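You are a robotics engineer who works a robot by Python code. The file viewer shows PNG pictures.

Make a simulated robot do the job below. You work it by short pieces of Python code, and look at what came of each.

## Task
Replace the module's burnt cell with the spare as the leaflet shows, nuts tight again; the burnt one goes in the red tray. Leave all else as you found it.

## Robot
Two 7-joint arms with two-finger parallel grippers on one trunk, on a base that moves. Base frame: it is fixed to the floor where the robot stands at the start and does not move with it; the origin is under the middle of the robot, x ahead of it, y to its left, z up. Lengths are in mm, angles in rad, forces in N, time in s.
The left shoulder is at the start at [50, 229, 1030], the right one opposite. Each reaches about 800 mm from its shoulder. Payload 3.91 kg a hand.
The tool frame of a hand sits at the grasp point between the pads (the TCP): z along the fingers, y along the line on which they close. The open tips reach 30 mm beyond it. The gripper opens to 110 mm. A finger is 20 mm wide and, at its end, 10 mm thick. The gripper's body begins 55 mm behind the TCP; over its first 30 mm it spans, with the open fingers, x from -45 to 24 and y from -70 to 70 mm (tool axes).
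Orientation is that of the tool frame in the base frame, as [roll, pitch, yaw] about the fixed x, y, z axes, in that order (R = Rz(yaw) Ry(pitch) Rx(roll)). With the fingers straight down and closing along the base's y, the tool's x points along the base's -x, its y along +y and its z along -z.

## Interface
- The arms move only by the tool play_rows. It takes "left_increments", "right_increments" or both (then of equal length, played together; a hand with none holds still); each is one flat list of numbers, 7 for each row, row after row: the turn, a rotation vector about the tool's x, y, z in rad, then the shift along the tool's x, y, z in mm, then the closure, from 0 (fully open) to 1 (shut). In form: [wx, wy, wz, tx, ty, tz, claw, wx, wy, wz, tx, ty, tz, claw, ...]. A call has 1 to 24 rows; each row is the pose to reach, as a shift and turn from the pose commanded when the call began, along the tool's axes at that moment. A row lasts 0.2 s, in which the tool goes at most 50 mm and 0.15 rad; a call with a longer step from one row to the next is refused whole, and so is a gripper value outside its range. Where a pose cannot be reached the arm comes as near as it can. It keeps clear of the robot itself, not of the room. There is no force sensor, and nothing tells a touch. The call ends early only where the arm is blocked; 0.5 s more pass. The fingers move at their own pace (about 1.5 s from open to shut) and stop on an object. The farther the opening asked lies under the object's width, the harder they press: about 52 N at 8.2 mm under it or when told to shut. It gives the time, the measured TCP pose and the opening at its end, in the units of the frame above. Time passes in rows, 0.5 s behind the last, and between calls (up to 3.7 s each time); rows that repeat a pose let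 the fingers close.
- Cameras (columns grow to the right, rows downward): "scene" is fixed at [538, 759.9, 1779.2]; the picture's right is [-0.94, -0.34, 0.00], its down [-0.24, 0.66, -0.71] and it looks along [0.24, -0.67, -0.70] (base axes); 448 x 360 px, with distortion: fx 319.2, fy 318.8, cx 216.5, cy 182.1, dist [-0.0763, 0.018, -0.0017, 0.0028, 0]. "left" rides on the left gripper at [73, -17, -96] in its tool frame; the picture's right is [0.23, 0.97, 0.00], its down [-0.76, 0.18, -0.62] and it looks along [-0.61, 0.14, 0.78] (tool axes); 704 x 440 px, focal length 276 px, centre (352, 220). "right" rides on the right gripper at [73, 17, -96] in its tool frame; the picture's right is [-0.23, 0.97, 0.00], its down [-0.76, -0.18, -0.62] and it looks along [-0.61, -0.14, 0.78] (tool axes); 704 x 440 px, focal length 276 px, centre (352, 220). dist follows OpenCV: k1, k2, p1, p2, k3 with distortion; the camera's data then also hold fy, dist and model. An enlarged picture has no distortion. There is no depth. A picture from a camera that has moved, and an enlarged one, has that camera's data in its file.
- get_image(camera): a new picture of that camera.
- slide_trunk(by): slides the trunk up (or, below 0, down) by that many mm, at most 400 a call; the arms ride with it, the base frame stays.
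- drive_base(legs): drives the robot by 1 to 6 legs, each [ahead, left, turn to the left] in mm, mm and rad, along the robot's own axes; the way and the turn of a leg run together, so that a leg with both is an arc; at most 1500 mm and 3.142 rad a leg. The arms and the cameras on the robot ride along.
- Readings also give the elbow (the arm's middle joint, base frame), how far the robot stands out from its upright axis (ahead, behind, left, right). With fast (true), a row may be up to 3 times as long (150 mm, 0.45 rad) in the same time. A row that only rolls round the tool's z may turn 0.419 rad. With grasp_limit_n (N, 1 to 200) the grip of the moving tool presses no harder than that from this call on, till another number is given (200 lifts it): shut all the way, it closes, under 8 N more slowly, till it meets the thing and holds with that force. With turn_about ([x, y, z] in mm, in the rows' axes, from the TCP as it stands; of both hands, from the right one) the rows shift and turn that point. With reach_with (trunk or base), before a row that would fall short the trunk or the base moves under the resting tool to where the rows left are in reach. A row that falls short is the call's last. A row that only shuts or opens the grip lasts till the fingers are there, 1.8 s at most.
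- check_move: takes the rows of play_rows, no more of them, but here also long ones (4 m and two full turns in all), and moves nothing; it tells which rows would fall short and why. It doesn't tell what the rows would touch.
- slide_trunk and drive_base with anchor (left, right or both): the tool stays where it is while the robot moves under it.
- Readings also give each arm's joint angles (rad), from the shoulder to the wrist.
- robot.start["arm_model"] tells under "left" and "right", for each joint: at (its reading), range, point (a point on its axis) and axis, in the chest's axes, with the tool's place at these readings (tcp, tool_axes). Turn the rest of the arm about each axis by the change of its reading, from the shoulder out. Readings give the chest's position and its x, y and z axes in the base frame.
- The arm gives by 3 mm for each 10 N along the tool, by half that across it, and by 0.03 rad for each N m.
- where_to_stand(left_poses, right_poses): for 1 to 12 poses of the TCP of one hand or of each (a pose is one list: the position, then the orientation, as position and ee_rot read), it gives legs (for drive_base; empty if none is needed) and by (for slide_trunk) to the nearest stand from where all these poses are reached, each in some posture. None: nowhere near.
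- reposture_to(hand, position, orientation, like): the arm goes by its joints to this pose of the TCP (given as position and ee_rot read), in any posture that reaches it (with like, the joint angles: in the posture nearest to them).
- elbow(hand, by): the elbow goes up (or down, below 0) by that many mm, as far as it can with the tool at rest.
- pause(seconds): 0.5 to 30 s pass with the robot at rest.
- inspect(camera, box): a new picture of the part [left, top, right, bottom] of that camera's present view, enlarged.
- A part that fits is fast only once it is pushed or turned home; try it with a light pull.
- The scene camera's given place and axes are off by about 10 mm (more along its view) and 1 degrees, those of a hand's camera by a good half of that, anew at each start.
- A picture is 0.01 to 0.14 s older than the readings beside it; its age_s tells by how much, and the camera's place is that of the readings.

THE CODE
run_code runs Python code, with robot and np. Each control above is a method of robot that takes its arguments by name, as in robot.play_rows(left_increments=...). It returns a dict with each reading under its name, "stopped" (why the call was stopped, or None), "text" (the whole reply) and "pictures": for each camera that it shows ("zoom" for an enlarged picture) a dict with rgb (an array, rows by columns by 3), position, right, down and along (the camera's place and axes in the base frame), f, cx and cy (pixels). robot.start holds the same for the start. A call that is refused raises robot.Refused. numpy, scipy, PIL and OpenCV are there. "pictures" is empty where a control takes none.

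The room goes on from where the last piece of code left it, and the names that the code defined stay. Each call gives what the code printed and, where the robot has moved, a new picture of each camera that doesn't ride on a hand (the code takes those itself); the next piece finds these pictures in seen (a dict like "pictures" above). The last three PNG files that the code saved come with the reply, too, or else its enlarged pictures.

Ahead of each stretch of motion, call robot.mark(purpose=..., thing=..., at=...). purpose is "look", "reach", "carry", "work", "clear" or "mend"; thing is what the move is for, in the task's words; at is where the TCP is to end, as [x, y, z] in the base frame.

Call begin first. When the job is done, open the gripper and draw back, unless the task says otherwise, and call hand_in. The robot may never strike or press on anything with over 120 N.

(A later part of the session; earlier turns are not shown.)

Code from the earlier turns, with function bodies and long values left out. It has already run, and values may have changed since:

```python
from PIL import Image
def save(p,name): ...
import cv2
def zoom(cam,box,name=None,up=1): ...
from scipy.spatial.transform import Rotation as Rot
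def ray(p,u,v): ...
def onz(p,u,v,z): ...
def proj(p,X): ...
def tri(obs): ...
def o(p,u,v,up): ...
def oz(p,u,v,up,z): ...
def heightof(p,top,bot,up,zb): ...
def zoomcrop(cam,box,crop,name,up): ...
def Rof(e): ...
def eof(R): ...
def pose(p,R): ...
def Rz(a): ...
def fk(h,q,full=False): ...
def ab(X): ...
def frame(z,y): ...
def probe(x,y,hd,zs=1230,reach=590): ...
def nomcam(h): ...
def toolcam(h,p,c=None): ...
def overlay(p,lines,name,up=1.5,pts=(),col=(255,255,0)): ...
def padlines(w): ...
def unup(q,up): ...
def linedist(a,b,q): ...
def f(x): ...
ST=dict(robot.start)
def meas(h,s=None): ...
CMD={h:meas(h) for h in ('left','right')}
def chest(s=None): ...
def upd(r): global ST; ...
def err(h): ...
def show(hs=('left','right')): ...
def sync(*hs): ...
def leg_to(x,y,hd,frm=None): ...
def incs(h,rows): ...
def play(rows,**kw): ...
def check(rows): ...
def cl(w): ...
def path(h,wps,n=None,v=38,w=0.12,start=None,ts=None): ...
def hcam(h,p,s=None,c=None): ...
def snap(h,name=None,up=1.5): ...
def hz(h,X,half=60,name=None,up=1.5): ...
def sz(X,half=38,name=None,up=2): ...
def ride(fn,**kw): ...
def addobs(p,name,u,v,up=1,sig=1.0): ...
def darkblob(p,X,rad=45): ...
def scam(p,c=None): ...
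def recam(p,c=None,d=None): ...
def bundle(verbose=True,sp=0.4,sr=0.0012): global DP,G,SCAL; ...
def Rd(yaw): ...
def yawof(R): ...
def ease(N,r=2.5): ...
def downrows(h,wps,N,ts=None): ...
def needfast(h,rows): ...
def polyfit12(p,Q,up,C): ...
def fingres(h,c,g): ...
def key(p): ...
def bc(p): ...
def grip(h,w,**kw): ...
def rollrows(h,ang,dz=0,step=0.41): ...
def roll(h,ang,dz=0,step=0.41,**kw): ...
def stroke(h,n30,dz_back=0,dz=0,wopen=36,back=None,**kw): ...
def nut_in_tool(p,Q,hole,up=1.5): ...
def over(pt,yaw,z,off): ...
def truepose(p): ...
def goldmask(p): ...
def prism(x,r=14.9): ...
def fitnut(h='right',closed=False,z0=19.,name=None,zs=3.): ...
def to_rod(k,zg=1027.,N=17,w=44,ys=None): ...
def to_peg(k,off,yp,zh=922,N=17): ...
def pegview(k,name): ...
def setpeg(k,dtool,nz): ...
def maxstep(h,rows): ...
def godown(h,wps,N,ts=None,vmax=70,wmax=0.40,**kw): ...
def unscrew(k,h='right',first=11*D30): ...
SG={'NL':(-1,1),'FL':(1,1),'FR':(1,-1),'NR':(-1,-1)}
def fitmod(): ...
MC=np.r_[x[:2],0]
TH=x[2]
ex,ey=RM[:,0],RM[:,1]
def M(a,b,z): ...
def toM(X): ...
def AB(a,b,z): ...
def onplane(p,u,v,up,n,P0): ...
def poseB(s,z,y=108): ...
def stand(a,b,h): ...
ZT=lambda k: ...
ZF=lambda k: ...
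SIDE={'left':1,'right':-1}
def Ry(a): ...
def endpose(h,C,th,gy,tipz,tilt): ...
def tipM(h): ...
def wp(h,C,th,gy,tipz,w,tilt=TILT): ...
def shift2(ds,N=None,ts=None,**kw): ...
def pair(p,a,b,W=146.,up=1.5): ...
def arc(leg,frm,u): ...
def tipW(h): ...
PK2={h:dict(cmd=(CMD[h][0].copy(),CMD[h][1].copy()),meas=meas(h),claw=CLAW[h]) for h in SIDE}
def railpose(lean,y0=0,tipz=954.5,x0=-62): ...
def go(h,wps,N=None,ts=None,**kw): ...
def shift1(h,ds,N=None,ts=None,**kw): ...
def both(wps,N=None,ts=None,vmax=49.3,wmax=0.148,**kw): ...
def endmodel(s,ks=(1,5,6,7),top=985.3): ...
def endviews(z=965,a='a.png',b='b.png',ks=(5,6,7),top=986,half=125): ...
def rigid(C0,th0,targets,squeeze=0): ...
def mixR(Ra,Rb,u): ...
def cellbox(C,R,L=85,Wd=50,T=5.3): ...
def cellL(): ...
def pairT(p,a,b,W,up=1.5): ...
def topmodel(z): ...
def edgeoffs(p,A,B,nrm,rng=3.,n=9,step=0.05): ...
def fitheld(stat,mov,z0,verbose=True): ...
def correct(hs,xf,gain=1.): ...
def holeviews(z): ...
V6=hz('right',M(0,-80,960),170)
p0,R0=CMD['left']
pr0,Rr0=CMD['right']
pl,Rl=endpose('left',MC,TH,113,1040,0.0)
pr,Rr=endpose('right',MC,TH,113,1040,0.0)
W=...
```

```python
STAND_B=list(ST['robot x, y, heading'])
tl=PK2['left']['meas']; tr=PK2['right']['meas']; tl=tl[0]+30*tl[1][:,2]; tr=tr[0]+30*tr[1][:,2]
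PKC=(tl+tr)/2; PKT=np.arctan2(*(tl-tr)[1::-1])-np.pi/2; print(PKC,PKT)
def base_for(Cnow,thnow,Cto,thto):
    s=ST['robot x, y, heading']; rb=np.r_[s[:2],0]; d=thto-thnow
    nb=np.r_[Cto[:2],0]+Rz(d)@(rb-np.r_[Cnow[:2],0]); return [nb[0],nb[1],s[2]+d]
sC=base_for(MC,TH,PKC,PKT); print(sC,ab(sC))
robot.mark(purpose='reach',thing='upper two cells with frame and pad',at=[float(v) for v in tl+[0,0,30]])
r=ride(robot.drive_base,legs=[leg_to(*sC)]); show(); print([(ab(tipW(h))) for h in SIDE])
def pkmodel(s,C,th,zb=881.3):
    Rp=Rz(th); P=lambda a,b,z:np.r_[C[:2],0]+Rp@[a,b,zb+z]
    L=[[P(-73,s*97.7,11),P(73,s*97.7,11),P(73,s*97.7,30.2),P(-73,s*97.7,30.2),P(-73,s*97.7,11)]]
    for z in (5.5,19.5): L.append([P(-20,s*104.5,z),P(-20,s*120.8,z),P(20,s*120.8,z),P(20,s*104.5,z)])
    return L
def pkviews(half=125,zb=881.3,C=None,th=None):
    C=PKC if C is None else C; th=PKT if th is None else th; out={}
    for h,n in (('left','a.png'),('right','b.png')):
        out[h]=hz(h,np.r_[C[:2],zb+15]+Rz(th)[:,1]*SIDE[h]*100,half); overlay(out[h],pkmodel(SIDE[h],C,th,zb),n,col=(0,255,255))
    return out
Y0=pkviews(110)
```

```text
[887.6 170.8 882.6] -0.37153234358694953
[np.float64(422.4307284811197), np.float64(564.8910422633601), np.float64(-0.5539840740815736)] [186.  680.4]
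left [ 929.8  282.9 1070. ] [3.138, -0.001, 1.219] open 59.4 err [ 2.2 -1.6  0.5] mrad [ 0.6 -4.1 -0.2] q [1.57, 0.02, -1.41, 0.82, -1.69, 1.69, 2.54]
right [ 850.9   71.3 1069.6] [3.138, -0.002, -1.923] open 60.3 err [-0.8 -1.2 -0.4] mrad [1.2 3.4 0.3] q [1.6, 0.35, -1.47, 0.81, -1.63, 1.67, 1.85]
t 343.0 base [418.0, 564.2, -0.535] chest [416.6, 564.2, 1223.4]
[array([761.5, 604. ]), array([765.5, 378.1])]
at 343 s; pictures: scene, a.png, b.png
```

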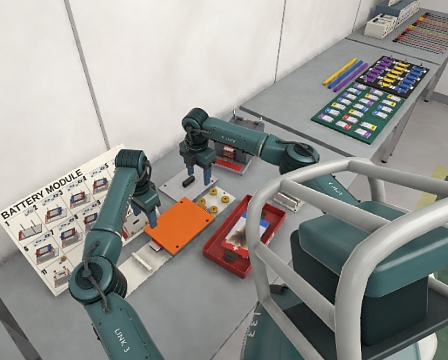

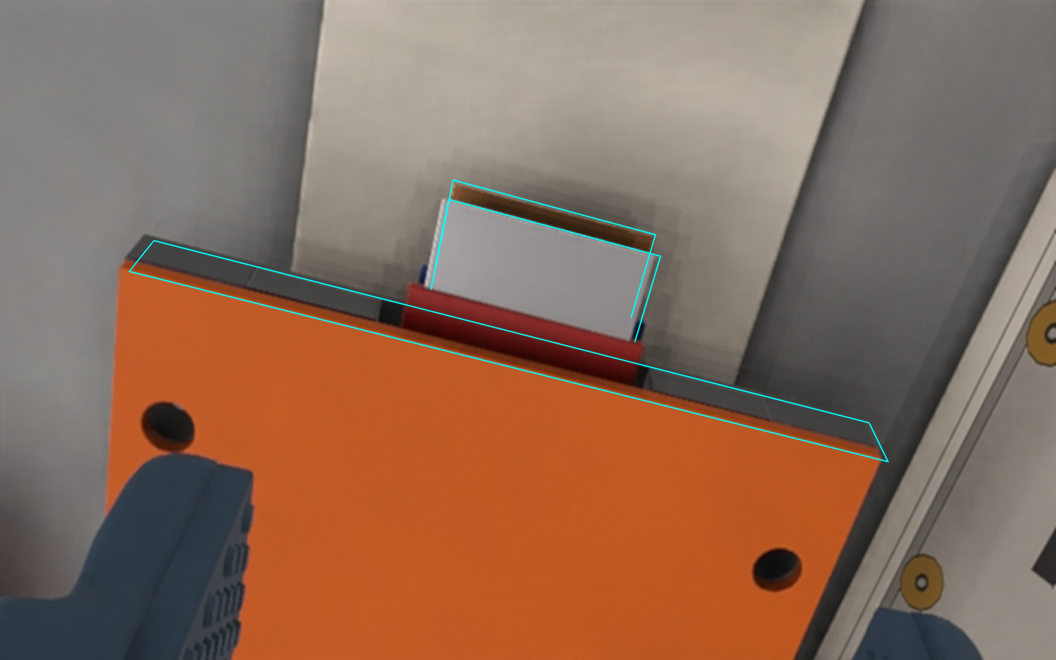

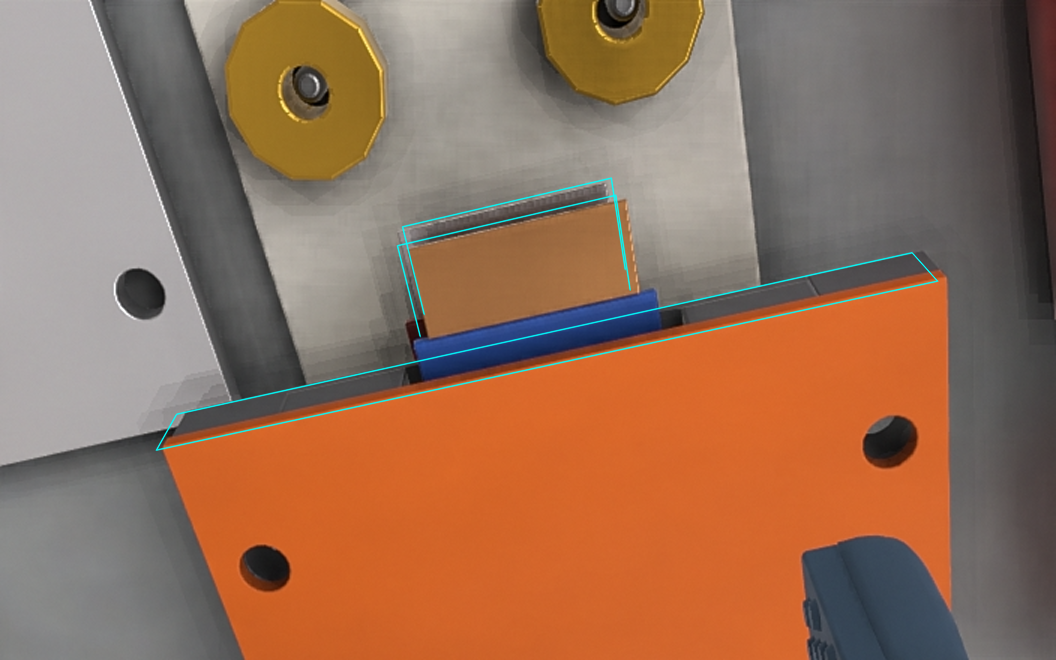

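```python
RPK=Rz(PKT)
def toP(X): return RPK.T@(np.array(X)-np.r_[PKC[:2],0])
for h,d in {'left':dict(pad=((120,266),(882,459),911.6),f7=((146,234),(865,422),892.4),t7=((442,198),(654,254),900.8),t6=((452,183),(654,236),886.8),holes=((168,425),(777,569),911.6)),
            'right':dict(pad=((947,277),(165,448),911.6),f7=((921,251),(185,412),892.4),t7=((625,199),(409,245),900.8),t6=((606,182),(399,231),886.8),holes=((890,440),(265,568),911.6))}.items():
    for k,(a,b,z) in d.items():
        A,B=toP(oz(Y0[h],*a,1.5,z)),toP(oz(Y0[h],*b,1.5,z)); print(h,k,A,B,'mid',(A+B)/2)
sync('left','right'); BIAS={h:np.zeros(3) for h in SIDE}
Cg=PKC-RPK[:,0]*0.8
W={h:[wp(h,Cg,PKT,112,935,60,0),wp(h,Cg,PKT,111,895,58,0),wp(h,Cg,PKT,110,883.0,57,0)] for h in SIDE}
print(check(both(W,11,[4,2.5,2],dry=True)))
```

```text
left pad [-74.5  98.2 911.6] [ 71.7  97.9 911.6] mid [ -1.4  98.1 911.6]
left f7 [-74.4  98.5 892.4] [ 72.2  97.6 892.4] mid [ -1.1  98.1 892.4]
left t7 [-21.2 120.7 900.8] [ 18.8 120.8 900.8] mid [ -1.2 120.8 900.8]
left t6 [-20.  120.2 886.8] [ 19.9 120.4 886.8] mid [ -0.  120.3 886.8]
left holes [-63.9  70.5 911.6] [ 60.5  70.3 911.6] mid [ -1.7  70.4 911.6]
right pad [-74.7 -98.  911.6] [ 71.2 -97.7 911.6] mid [ -1.8 -97.8 911.6]
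right f7 [-74.7 -97.6 892.4] [ 71.1 -97.7 892.4] mid [ -1.8 -97.6 892.4]
right t7 [ -21.6 -119.8  900.8] [  17.9 -120.4  900.8] mid [  -1.9 -120.1  900.8]
right t6 [ -19.  -120.3  886.8] [  20.8 -120.1  886.8] mid [   0.9 -120.2  886.8]
right holes [-63.8 -70.5 911.6] [ 60.6 -70.2 911.6] mid [ -1.6 -70.3 911.6]
every row is in reach
at 343 s; pictures: scene
```

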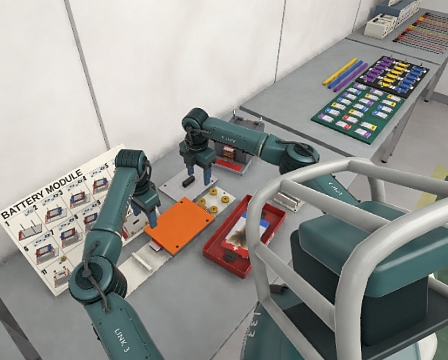

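```python
both(W,11,[4,2.5,2]); show(); print([toP(tipW(h)) for h in SIDE],ST['left_elbow'],ST['right_elbow'])
Y1=pkviews(150)
```

```text
left [927.  272.7 913.3] [3.14, -0.004, 1.201] open 57.6 err [ 0.2 -0.9  0.3] mrad [ 3.2 -2.9  1.7] q [1.33, -0.07, -1.51, 0.63, -1.78, 1.43, 2.44]
right [846.3  68.7 914.2] [3.14, 0.0, -1.939] open 57.1 err [-0.6  0.1  1.2] mrad [0.6 1.5 3.3] q [1.35, 0.31, -1.52, 0.71, -1.7, 1.4, 1.81]
t 345.7 base [418.1, 564.4, -0.535] chest [416.5, 564.6, 1223.4]
[array([ -0.2, 109.3, 883.3]), array([  -1.5, -110.2,  884.2])] [812.8, 546.0, 1151.5] [554.2, 127.5, 1157.4]
at 346 s; pictures: scene, a.png, b.png
```

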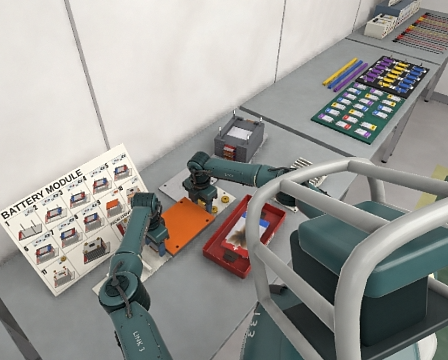

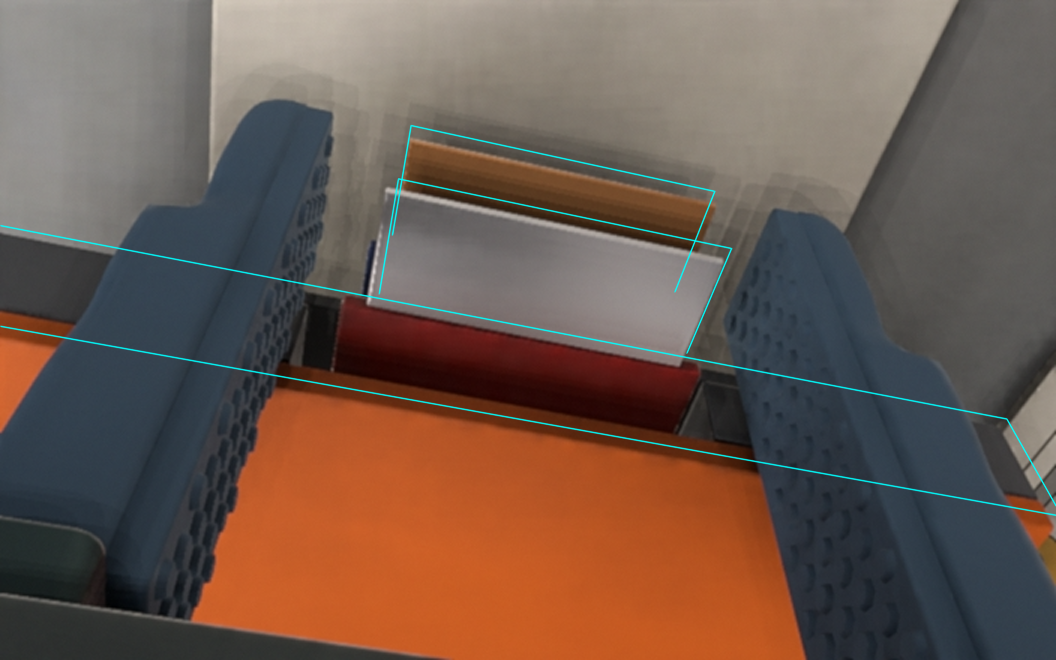

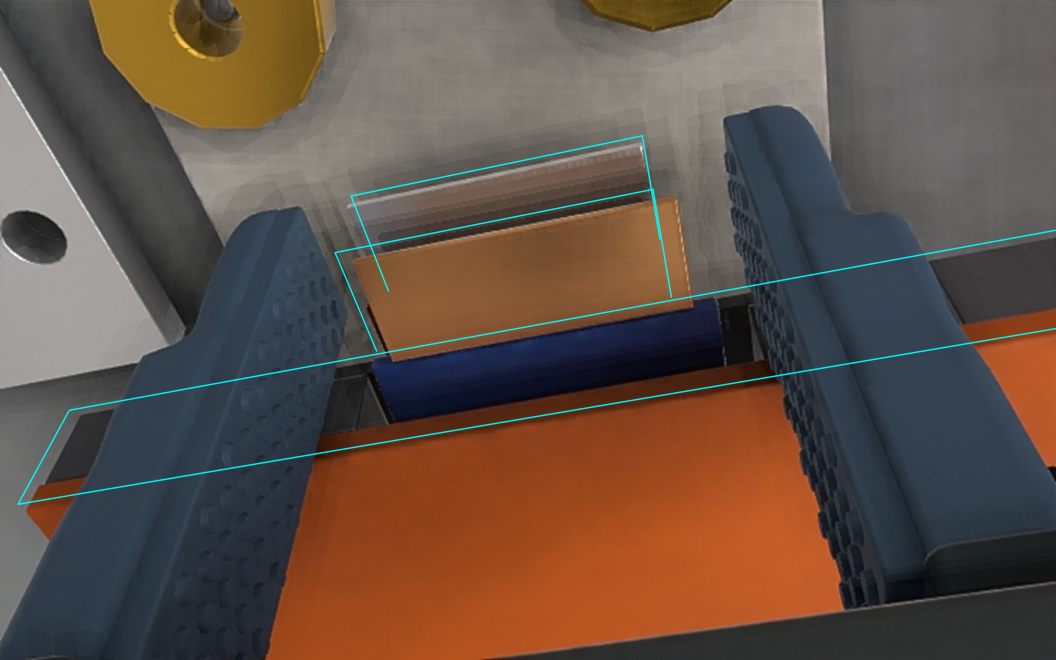

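```python
import inspect as _i
names=['meas','err','show','sync','play','both','go','shift1','shift2','rigid','wp','endpose','tipM','tipW','correct','check','ride','leg_to','base_for','Rd','cl','grip','godown','roll','stroke','to_rod','to_peg','over']
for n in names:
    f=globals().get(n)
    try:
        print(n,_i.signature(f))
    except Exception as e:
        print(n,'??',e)
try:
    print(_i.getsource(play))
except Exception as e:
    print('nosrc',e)
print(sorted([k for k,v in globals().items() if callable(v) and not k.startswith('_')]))
show()
```

```text
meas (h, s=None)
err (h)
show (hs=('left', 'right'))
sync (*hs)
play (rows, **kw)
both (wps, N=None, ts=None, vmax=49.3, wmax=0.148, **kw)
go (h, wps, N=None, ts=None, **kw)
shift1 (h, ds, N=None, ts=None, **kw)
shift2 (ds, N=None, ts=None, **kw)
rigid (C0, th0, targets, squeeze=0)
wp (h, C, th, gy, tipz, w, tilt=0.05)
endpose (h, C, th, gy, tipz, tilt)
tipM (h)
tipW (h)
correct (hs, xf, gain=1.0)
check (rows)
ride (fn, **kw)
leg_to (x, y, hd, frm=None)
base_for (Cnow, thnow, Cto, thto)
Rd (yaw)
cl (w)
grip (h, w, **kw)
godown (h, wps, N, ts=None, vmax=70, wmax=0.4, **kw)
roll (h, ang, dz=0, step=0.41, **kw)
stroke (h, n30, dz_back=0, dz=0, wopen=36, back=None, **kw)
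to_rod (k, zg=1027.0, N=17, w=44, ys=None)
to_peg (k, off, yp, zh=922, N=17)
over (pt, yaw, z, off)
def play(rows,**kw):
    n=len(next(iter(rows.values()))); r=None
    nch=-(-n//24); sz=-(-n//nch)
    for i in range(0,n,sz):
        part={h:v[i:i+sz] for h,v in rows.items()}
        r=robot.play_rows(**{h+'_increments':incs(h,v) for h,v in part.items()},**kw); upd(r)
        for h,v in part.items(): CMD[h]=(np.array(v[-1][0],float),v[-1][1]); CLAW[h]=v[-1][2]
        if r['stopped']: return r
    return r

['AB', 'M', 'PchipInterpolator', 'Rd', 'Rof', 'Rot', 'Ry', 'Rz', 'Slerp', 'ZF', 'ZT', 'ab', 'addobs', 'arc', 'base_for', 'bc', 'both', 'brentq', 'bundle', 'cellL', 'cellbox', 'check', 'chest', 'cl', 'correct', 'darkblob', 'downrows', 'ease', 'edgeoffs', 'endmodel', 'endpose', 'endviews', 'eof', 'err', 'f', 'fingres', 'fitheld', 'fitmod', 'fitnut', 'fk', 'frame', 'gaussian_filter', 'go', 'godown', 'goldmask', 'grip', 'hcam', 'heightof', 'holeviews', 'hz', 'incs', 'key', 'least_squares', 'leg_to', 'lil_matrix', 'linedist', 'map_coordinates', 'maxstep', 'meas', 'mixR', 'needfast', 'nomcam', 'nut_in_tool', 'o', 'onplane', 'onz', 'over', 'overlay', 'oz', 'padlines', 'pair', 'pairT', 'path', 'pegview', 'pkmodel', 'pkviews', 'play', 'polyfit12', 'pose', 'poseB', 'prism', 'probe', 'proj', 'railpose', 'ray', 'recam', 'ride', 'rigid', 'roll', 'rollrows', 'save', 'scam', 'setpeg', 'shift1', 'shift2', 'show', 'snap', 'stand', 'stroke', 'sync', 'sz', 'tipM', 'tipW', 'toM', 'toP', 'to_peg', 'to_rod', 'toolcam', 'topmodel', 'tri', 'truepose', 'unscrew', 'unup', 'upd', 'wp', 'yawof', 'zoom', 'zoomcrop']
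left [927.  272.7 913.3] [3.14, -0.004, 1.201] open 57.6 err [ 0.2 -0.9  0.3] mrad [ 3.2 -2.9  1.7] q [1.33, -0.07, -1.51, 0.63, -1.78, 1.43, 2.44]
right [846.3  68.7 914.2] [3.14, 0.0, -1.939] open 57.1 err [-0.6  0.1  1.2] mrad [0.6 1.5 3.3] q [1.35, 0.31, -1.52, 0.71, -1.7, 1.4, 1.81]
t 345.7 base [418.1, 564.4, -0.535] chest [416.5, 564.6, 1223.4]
at 346 s; pictures: none, as the robot has not moved
```

```python
V=pkviews()
print([ (h,toP(tipW(h))) for h in SIDE])
print([(h,toP(CMD[h][0]+30*CMD[h][1][:,2])) for h in SIDE])
print(ST.keys())
```

```text
[('left', array([ -0.2, 109.3, 883.3])), ('right', array([  -1.5, -110.2,  884.2]))]
[('left', array([ -0.8, 110. , 883. ])), ('right', array([  -0.8, -110. ,  883. ]))]
dict_keys(['stopped', 'text', 'time_s', 'left_position', 'left_ee_rot', 'left_opening', 'left_joint angles', 'left_elbow', 'right_position', 'right_ee_rot', 'right_opening', 'right_joint angles', 'right_elbow', "left joints allow a turn about the tool's z of", "right joints allow a turn about the tool's z of", 'trunk travel left (down, up)', 'robot x, y, heading', 'stands out', 'chest position', 'chest axes'])
at 346 s; pictures: a.png, b.png
```

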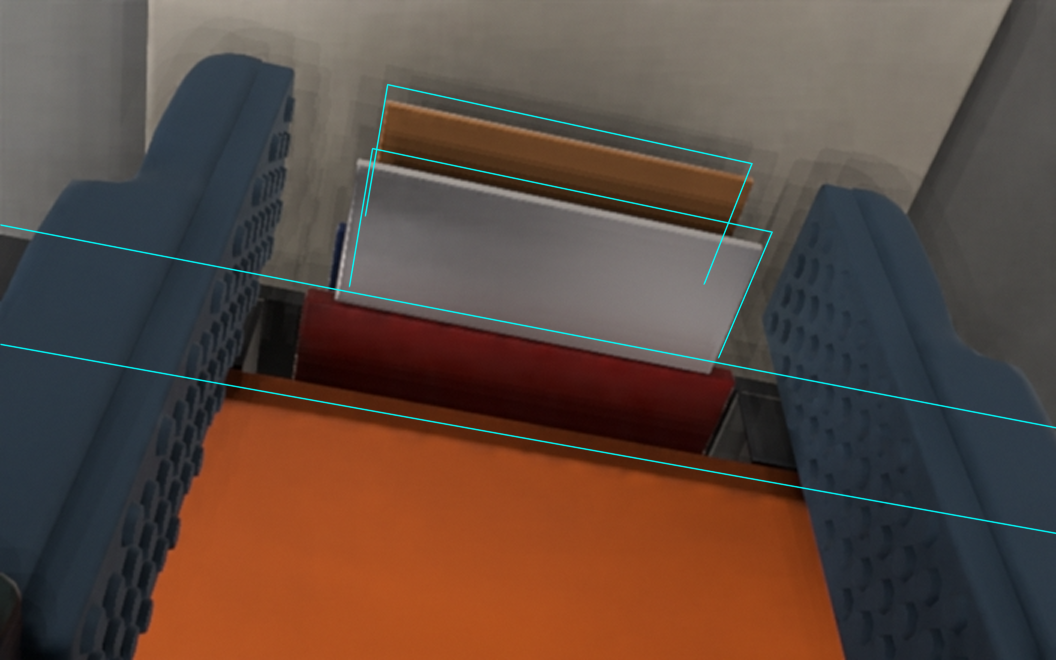

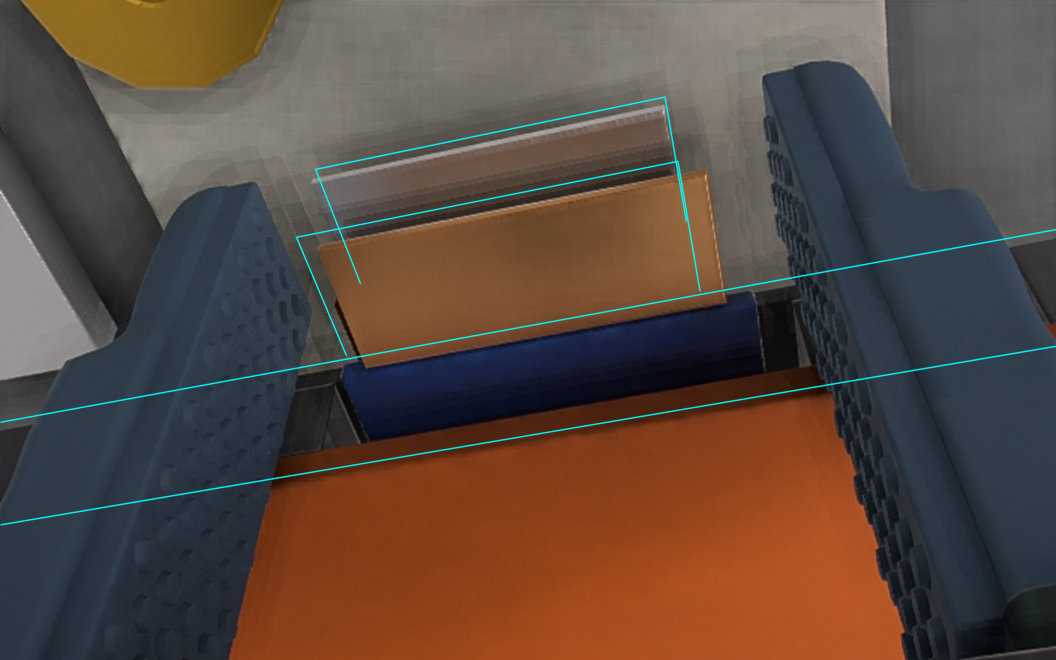

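```python
robot.mark(purpose='reach',thing='packet of upper cells, frame and pad',at=[float(v) for v in CMD['right'][0]])
eyP=RPK[:,1]
d={'left':-eyP*0.6+[0,0,-0.2],'right':eyP*1.2+[0,0,-0.9]}
rows={h:[(CMD[h][0]+d[h],CMD[h][1],cl(54)),(CMD[h][0]+d[h],CMD[h][1],1.0)] for h in SIDE}
r=play(rows,grasp_limit_n=40)
show(); print([ (h,toP(tipW(h))) for h in SIDE])
V=pkviews()
```

```text
left [927.2 272.7 913.5] [3.138, -0.004, 1.2] open 45.5 err [ 0.6 -0.4  0.7] mrad [ 2.4 -4.8  0.7] q [1.33, -0.07, -1.51, 0.63, -1.78, 1.43, 2.44]
right [846.6  70.4 911.8] [-3.141, 0.0, -1.947] open 45.9 err [-0.8  0.7 -0.3] mrad [-0.2 -0.6 -4.7] q [1.35, 0.31, -1.52, 0.71, -1.7, 1.4, 1.82]
t 346.6 base [418.1, 564.4, -0.535] chest [416.7, 564.5, 1223.4]
[('left', array([ -0. , 109.4, 883.5])), ('right', array([  -1.7, -108.5,  881.8]))]
at 347 s; pictures: scene, a.png, b.png
```

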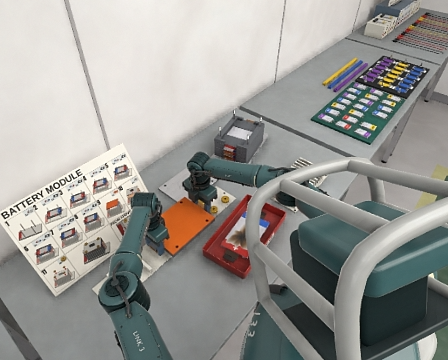

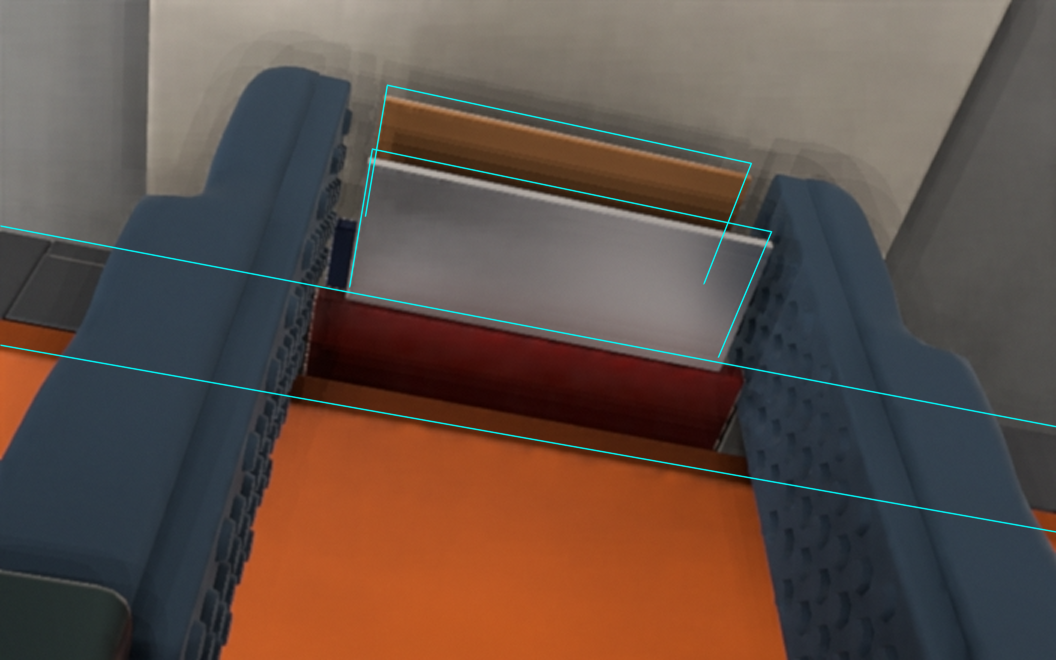

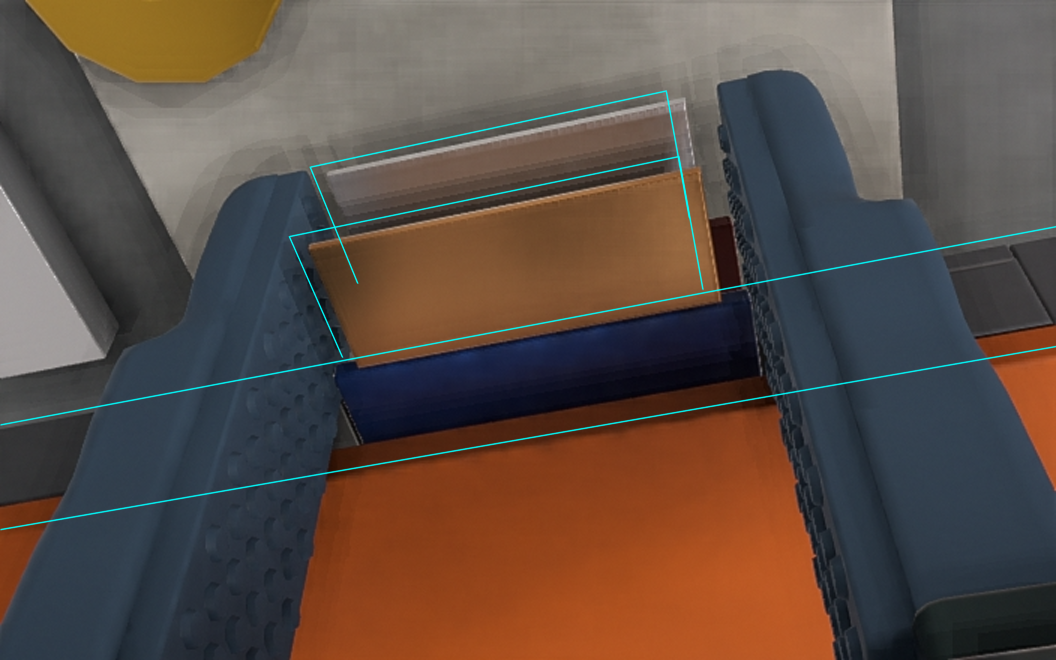

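```python
PK_T0={h:tipW(h) for h in SIDE}
robot.mark(purpose='carry',thing='packet of upper cells, frame and pad',at=[float(v) for v in CMD['right'][0]+[0,0,30]])
r=shift2([[0,0,30]],N=6)
show(); print([ (h,toP(tipW(h))) for h in SIDE])
dz=np.mean([tipW(h)[2]-PK_T0[h][2] for h in SIDE]); print(dz)
V=pkviews(zb=881.3+dz)
```

```text
left [928.1 273.1 941.7] [-3.141, 0.002, 1.204] open 45.5 err [ 1.5  0.  -1.1] mrad [-1.7  1.3  4.7] q [1.38, -0.04, -1.49, 0.7, -1.76, 1.48, 2.48]
right [847.7  69.2 941.5] [3.141, -0.004, -1.942] open 45.9 err [ 0.3 -0.5 -0.6] mrad [-3.5  2.   0.3] q [1.39, 0.34, -1.51, 0.77, -1.69, 1.45, 1.84]
t 348.2 base [418.1, 564.4, -0.535] chest [417.8, 563.4, 1223.3]
[('left', array([  0.6, 109.9, 911.7])), ('right', array([  -0.3, -109.3,  911.5]))]
28.94993583143065
at 348 s; pictures: scene, a.png, b.png
```

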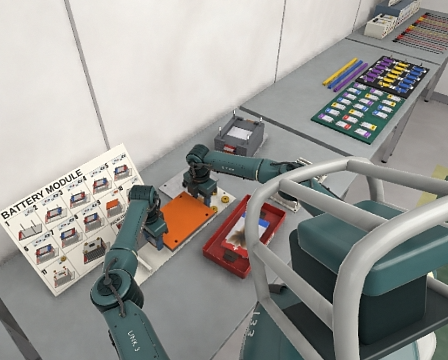

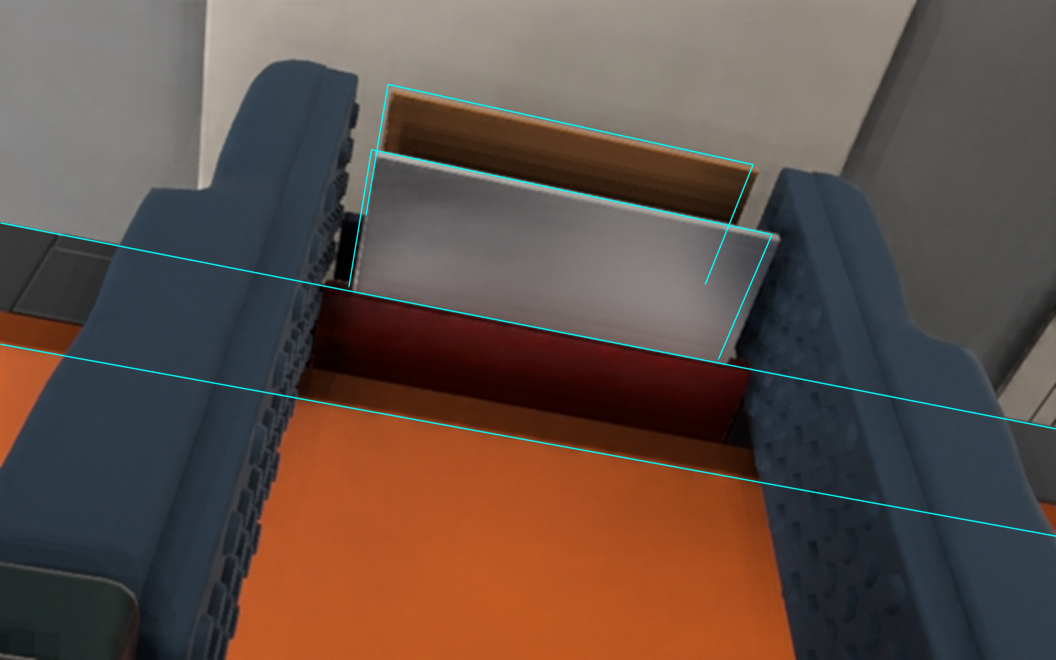

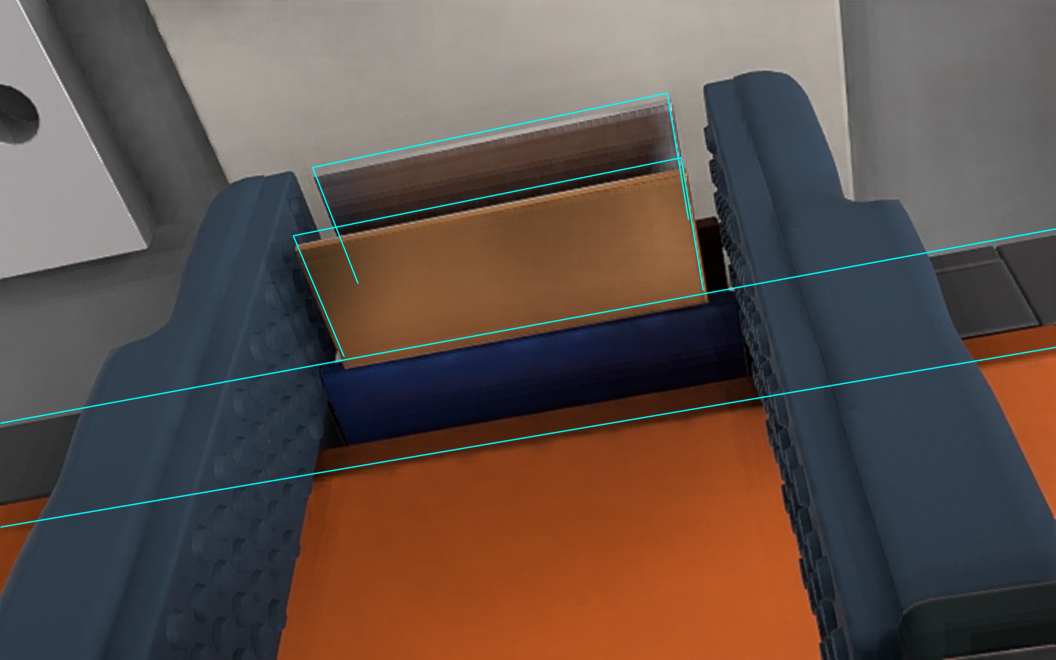

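```python
Cn=(tipW('left')+tipW('right'))/2; dv=tipW('left')-tipW('right'); thn=np.arctan2(dv[1],dv[0])-np.pi/2
print(Cn,thn,PKT)
B2=base_for(Cn,thn,MC,TH); print(B2, ab(np.r_[B2[:2],0]), ab(np.r_[ST['robot x, y, heading'][:2],0]))
leg=leg_to(*B2); print(leg)
x0,y0,h0=ST['robot x, y, heading']
for u in np.linspace(0,1,6):
    t=leg[2]*u
    V_=np.array([[np.sin(t),-(1-np.cos(t))],[1-np.cos(t),np.sin(t)]])/t if t else np.eye(2)
    q=np.array([x0,y0])+Rz(h0)[:2,:2]@V_@np.array(leg[:2])*u
    c=np.r_[q,0]+Rz(t)@(np.r_[Cn[:2],0]-[x0,y0,0])
    print(np.round(q),np.round(ab(np.r_[q,0])),round(h0+t,3),'packet',np.round(c))
rows=both({h:[(CMD[h][0]+[0,0,126],CMD[h][1],1.0)] for h in SIDE},N=10,dry=True)
print(check(rows))
print(ST['stands out'],ST['trunk travel left (down, up)'])
```

```text
[887.9 171.1 911.6] -0.3755924191815596 -0.37153234358694953
[np.float64(273.9029726288185), np.float64(-66.3955887194781), np.float64(-0.27895585032381637)] [279.2  38.6] [182.2 678.4]
[117.59330208223629, -638.0929530625272, 0.25604414967618366]
[418. 564.] [182. 678.] -0.535 packet [888. 171.   0.]
[376. 442.] [188. 549.] -0.484 packet [866.  73.   0.]
[341. 317.] [201. 420.] -0.433 packet [849. -27.   0.]
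[312. 190.] [221. 291.] -0.381 packet [ 837. -127.    0.]
[290.  62.] [247. 164.] -0.33 packet [ 830. -227.    0.]
[274. -66.] [279.  39.] -0.279 packet [ 828. -328.    0.]
every row is in reach
[683.0, 295.0, 295.0, 373.0] [-443.0, 60.0]
at 348 s; pictures: scene
```

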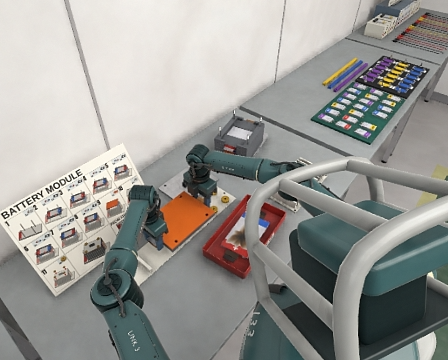

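```python
robot.mark(purpose='carry',thing='packet of upper cells, frame and pad',at=[float(v) for v in M(0,-109.5,1067)])
r=play(rows); show()
print([tipW(h) for h in SIDE])
if not r['stopped'] and min(tipW(h)[2] for h in SIDE)>1030 and all(44<ST[h+'_opening']<47 for h in SIDE):
    X=AB(275,46,0); B2=[X[0],X[1],-0.285]
    r=ride(robot.drive_base,legs=[leg_to(*B2)]); print(r['stopped']); show()
    print([tipM(h) for h in SIDE], ab(np.r_[ST['robot x, y, heading'][:2],0]))
pl=snap('left','a.png'); pr=snap('right','b.png')
```

```text
left [ 928.3  272.4 1067.7] [-3.14, -0.003, 1.19] open 45.5 err [ 1.7 -0.7 -1.1] mrad [ 3.4  0.4 -9.3] q [1.58, -0.02, -1.42, 0.75, -1.68, 1.68, 2.5]
right [ 847.    71.3 1068.3] [3.139, -0.002, -1.952] open 45.9 err [-0.4  1.6  0.2] mrad [-0.9  3.1 -9.7] q [1.59, 0.37, -1.46, 0.84, -1.64, 1.67, 1.88]
t 350.7 base [418.1, 564.4, -0.535] chest [417.9, 563.2, 1223.3]
[array([ 928.3,  272.5, 1037.7]), array([ 846.9,   71.3, 1038.3])]
None
left [ 846.7 -204.9 1069. ] [-3.138, -0.003, 1.456] open 45.5 err [ 1.8 -0.2 -1.1] mrad [ 3.1  1.3 -9.3] q [1.58, -0.02, -1.42, 0.75, -1.68, 1.68, 2.49]
right [ 821.8 -420.6 1067.9] [3.14, 0.0, -1.686] open 45.9 err [-0.8  1.4  0.2] mrad [-1.7  2.8 -9.7] q [1.59, 0.37, -1.46, 0.84, -1.64, 1.67, 1.88]
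t 356.5 base [277.3, -59.2, -0.273] chest [277.0, -56.8, 1222.5]
[array([   3.8,  124.5, 1039. ]), array([   4.9,  -92.7, 1037.9])] [279.7  46.5]
at 356 s; pictures: scene, a.png, b.png
```

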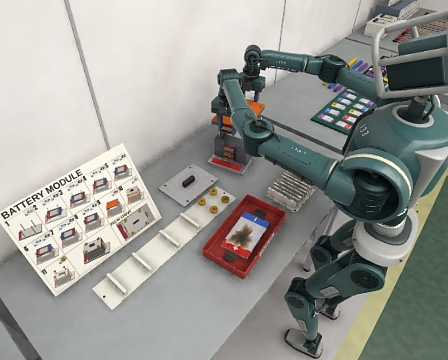

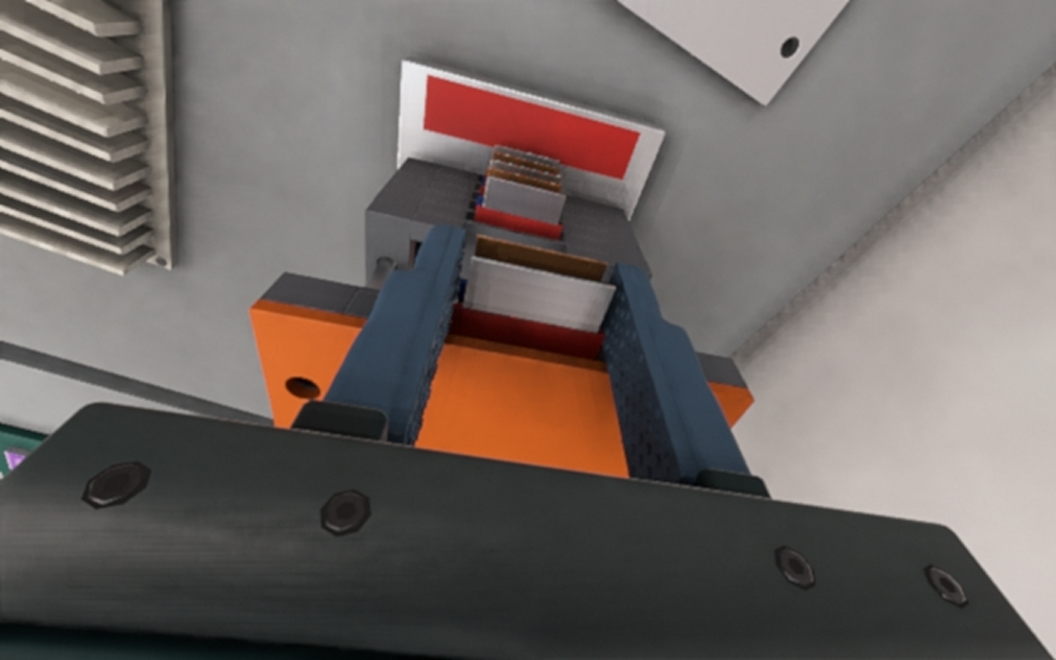

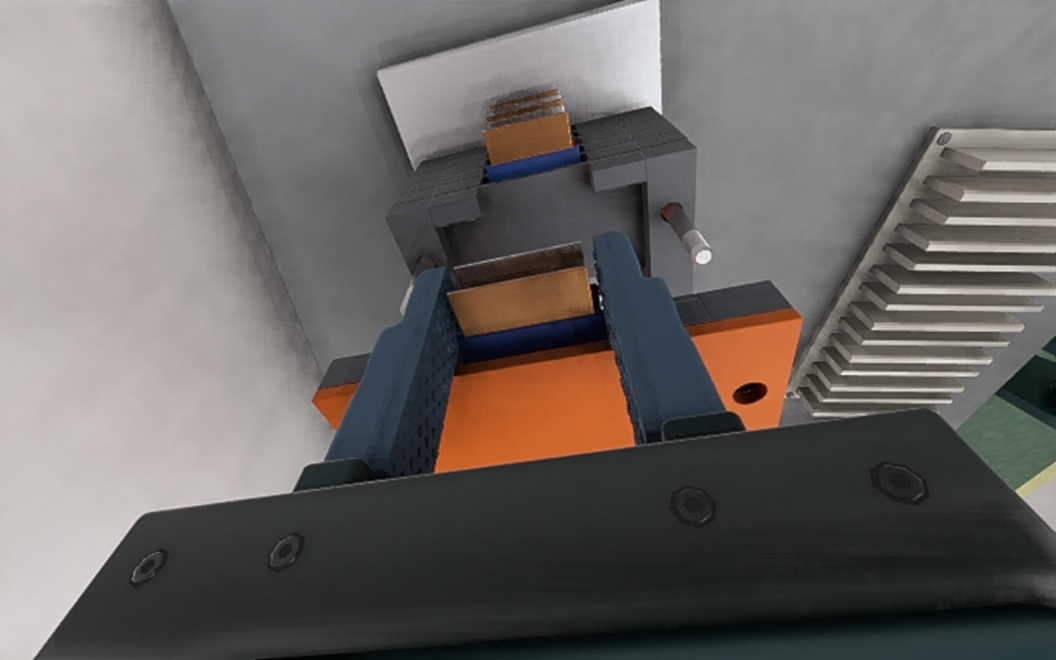

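```python
def heldpose():
    a,b=tipM('left'),tipM('right'); c=(a+b)/2; d=a-b
    return c, np.arctan2(-d[0],d[1]), d
def heldviews(c=None,yaw=None,zb=None,half=210,na='a.png',nb='b.png',up=1.5):
    c0,y0,_=heldpose()
    c=c0 if c is None else c; yaw=y0 if yaw is None else yaw; zb=c0[2]-1.3 if zb is None else zb
    out={}
    for h,n in (('left',na),('right',nb)):
        s=SIDE[h]; out[h]=hz(h,M(c[0],c[1]+s*100,zb+5),half)
        L=pkmodel(s,M(c[0],c[1],0),TH+yaw,zb)+[[M(-73,s*97.7,966.4),M(73,s*97.7,966.4),M(73,s*97.7,879.6),M(-73,s*97.7,879.6),M(-73,s*97.7,966.4)]]+[[M(a*61.9,s*70,966.4),M(a*61.9,s*70,1011.5)] for a in (-1,1)]
        overlay(out[h],L,n,col=(0,255,255),up=up)
    return out
print(heldpose())
V=heldviews(up=2)
```

```text
(array([   4.4,   15.9, 1038.5]), np.float64(0.004895142877395862), array([ -1.1, 217.2,   1.1]))
at 356 s; pictures: a.png, b.png
```

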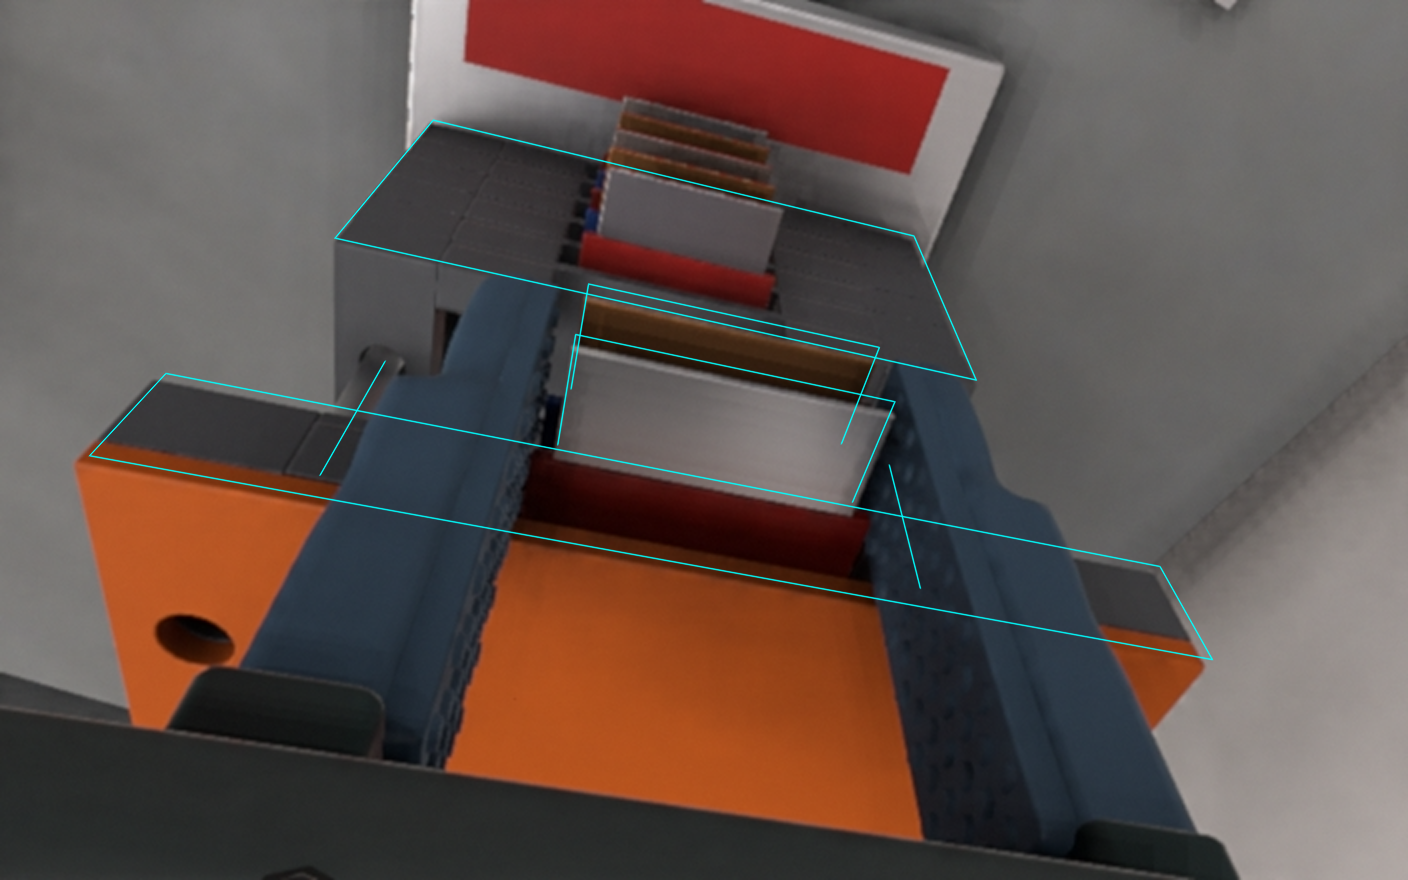

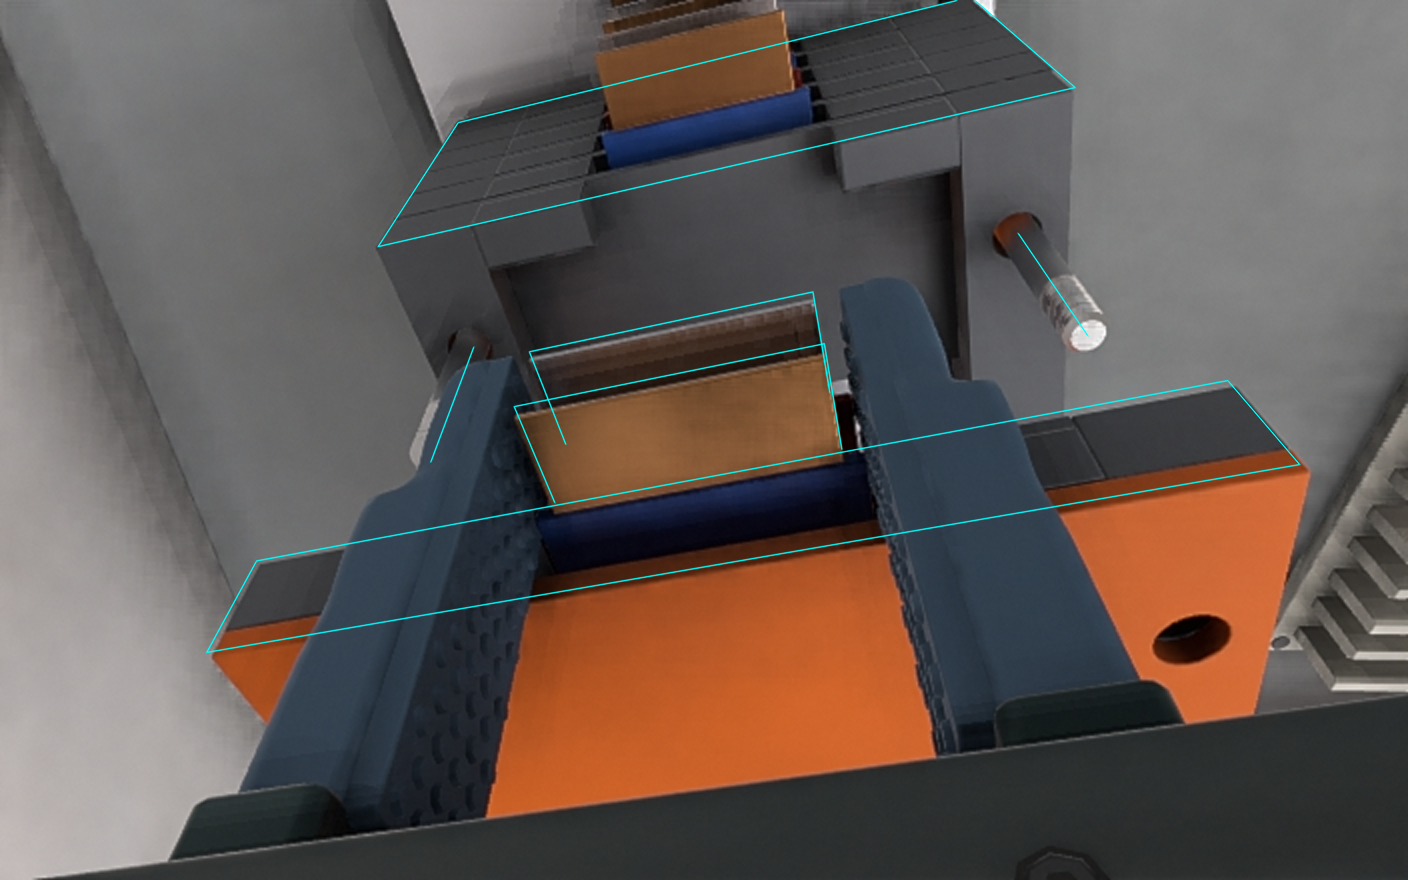

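```python
def cornerzoom(h,X,half=59):
    return hz(h,X,half)
def crop_around(p,X,w=70,up=3):
    u,v=proj(p,X); u0=int(round(u-w)); v0=int(round(v-w))
    im=np.zeros((2*w,2*w,3),np.uint8); H_,W_=p['rgb'].shape[:2]
    a0,a1=max(u0,0),min(u0+2*w,W_); b0,b1=max(v0,0),min(v0+2*w,H_)
    if a1>a0 and b1>b0: im[b0-v0:b1-v0,a0-u0:a1-u0]=p['rgb'][b0:b1,a0:a1]
    return im,u0,v0
def mosaic(items,name,w=55,up=3,cols=4,gain=1.3):
    """items: (pic,X,lines)"""
    tiles=[];info=[]
    for p,X,lines in items:
        im,u0,v0=crop_around(p,X,w,up); im=np.clip(im*gain,0,255).astype(np.uint8)
        im=cv2.resize(im,None,fx=up,fy=up,interpolation=cv2.INTER_CUBIC)
        q=((proj(p,np.array(X))-[u0,v0])+.5)*up-.5
        cv2.circle(im,tuple(int(v) for v in np.round(q*16)),28,(0,255,255),-1,cv2.LINE_AA,4)
        for L in lines:
            qq=((proj(p,np.array(L))-[u0,v0])+.5)*up-.5
            cv2.polylines(im,[np.round(qq*16).astype(np.int32)],False,(0,255,255),1,cv2.LINE_AA,4)
        cv2.rectangle(im,(0,0),(im.shape[1]-1,im.shape[0]-1),(255,255,255),1)
        tiles.append(im); info.append((p,u0,v0))
    while len(tiles)%cols: tiles.append(np.zeros_like(tiles[0]))
    Image.fromarray(np.vstack([np.hstack(tiles[i:i+cols]) for i in range(0,len(tiles),cols)])).save(name)
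    def back(i,U,Vv):
        p,u0,v0=info[i]; T=2*w*up
        return p,((U-(i%cols)*T+.5)/up-.5+u0,(Vv-(i//cols)*T+.5)/up-.5+v0)
    return back
def edgeobs(p,A,B,nrm,rng=2.5,n=7):
    """edge points in the picture near model line A-B"""
    o_=edgeoffs(p,A,B,nrm,rng,n); pts=[]
    for u,d in zip(np.linspace(0,1,n),o_):
        if np.isfinite(d): pts.append(proj(p,A+(B-A)*u+d*nrm))
    return np.array(pts),o_
def HX(x,P): return M(*(np.array(x[:3])+Rot.from_rotvec(x[3:6]).as_matrix()@np.array(P,float)))
c,yw,_=heldpose(); xh=np.array([c[0]-1,c[1],c[2]-1.0+11,0,0,yw])   # origin: frame 7 bottom centre
items=[];KEY=[]
for h in SIDE:
    s=SIDE[h]
    for a in (-1,1):
        p=hz(h,HX(xh,[a*73,s*97.7,10]),59)
        for z in (0,19.4):
            items.append((p,HX(xh,[a*73,s*97.7,z]),[])); KEY.append(('mov',[a*73,s*97.7,z]))
for h in SIDE:
    s=SIDE[h]
    for a in (-1,1):
        X=M(a*73,s*97.7,966.4); items.append((hz(h,X,59),X,[])); KEY.append(('stat',[a*73,s*97.7,966.4]))
back=mosaic(items,'a.png')
for i,k in enumerate(KEY): print(i,k)
```

```text
0 ('mov', [-73, 97.7, 0])
1 ('mov', [-73, 97.7, 19.4])
2 ('mov', [73, 97.7, 0])
3 ('mov', [73, 97.7, 19.4])
4 ('mov', [-73, -97.7, 0])
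5 ('mov', [-73, -97.7, 19.4])
6 ('mov', [73, -97.7, 0])
7 ('mov', [73, -97.7, 19.4])
8 ('stat', [-73, 97.7, 966.4])
9 ('stat', [73, 97.7, 966.4])
10 ('stat', [-73, -97.7, 966.4])
11 ('stat', [73, -97.7, 966.4])
at 356 s; pictures: a.png
```

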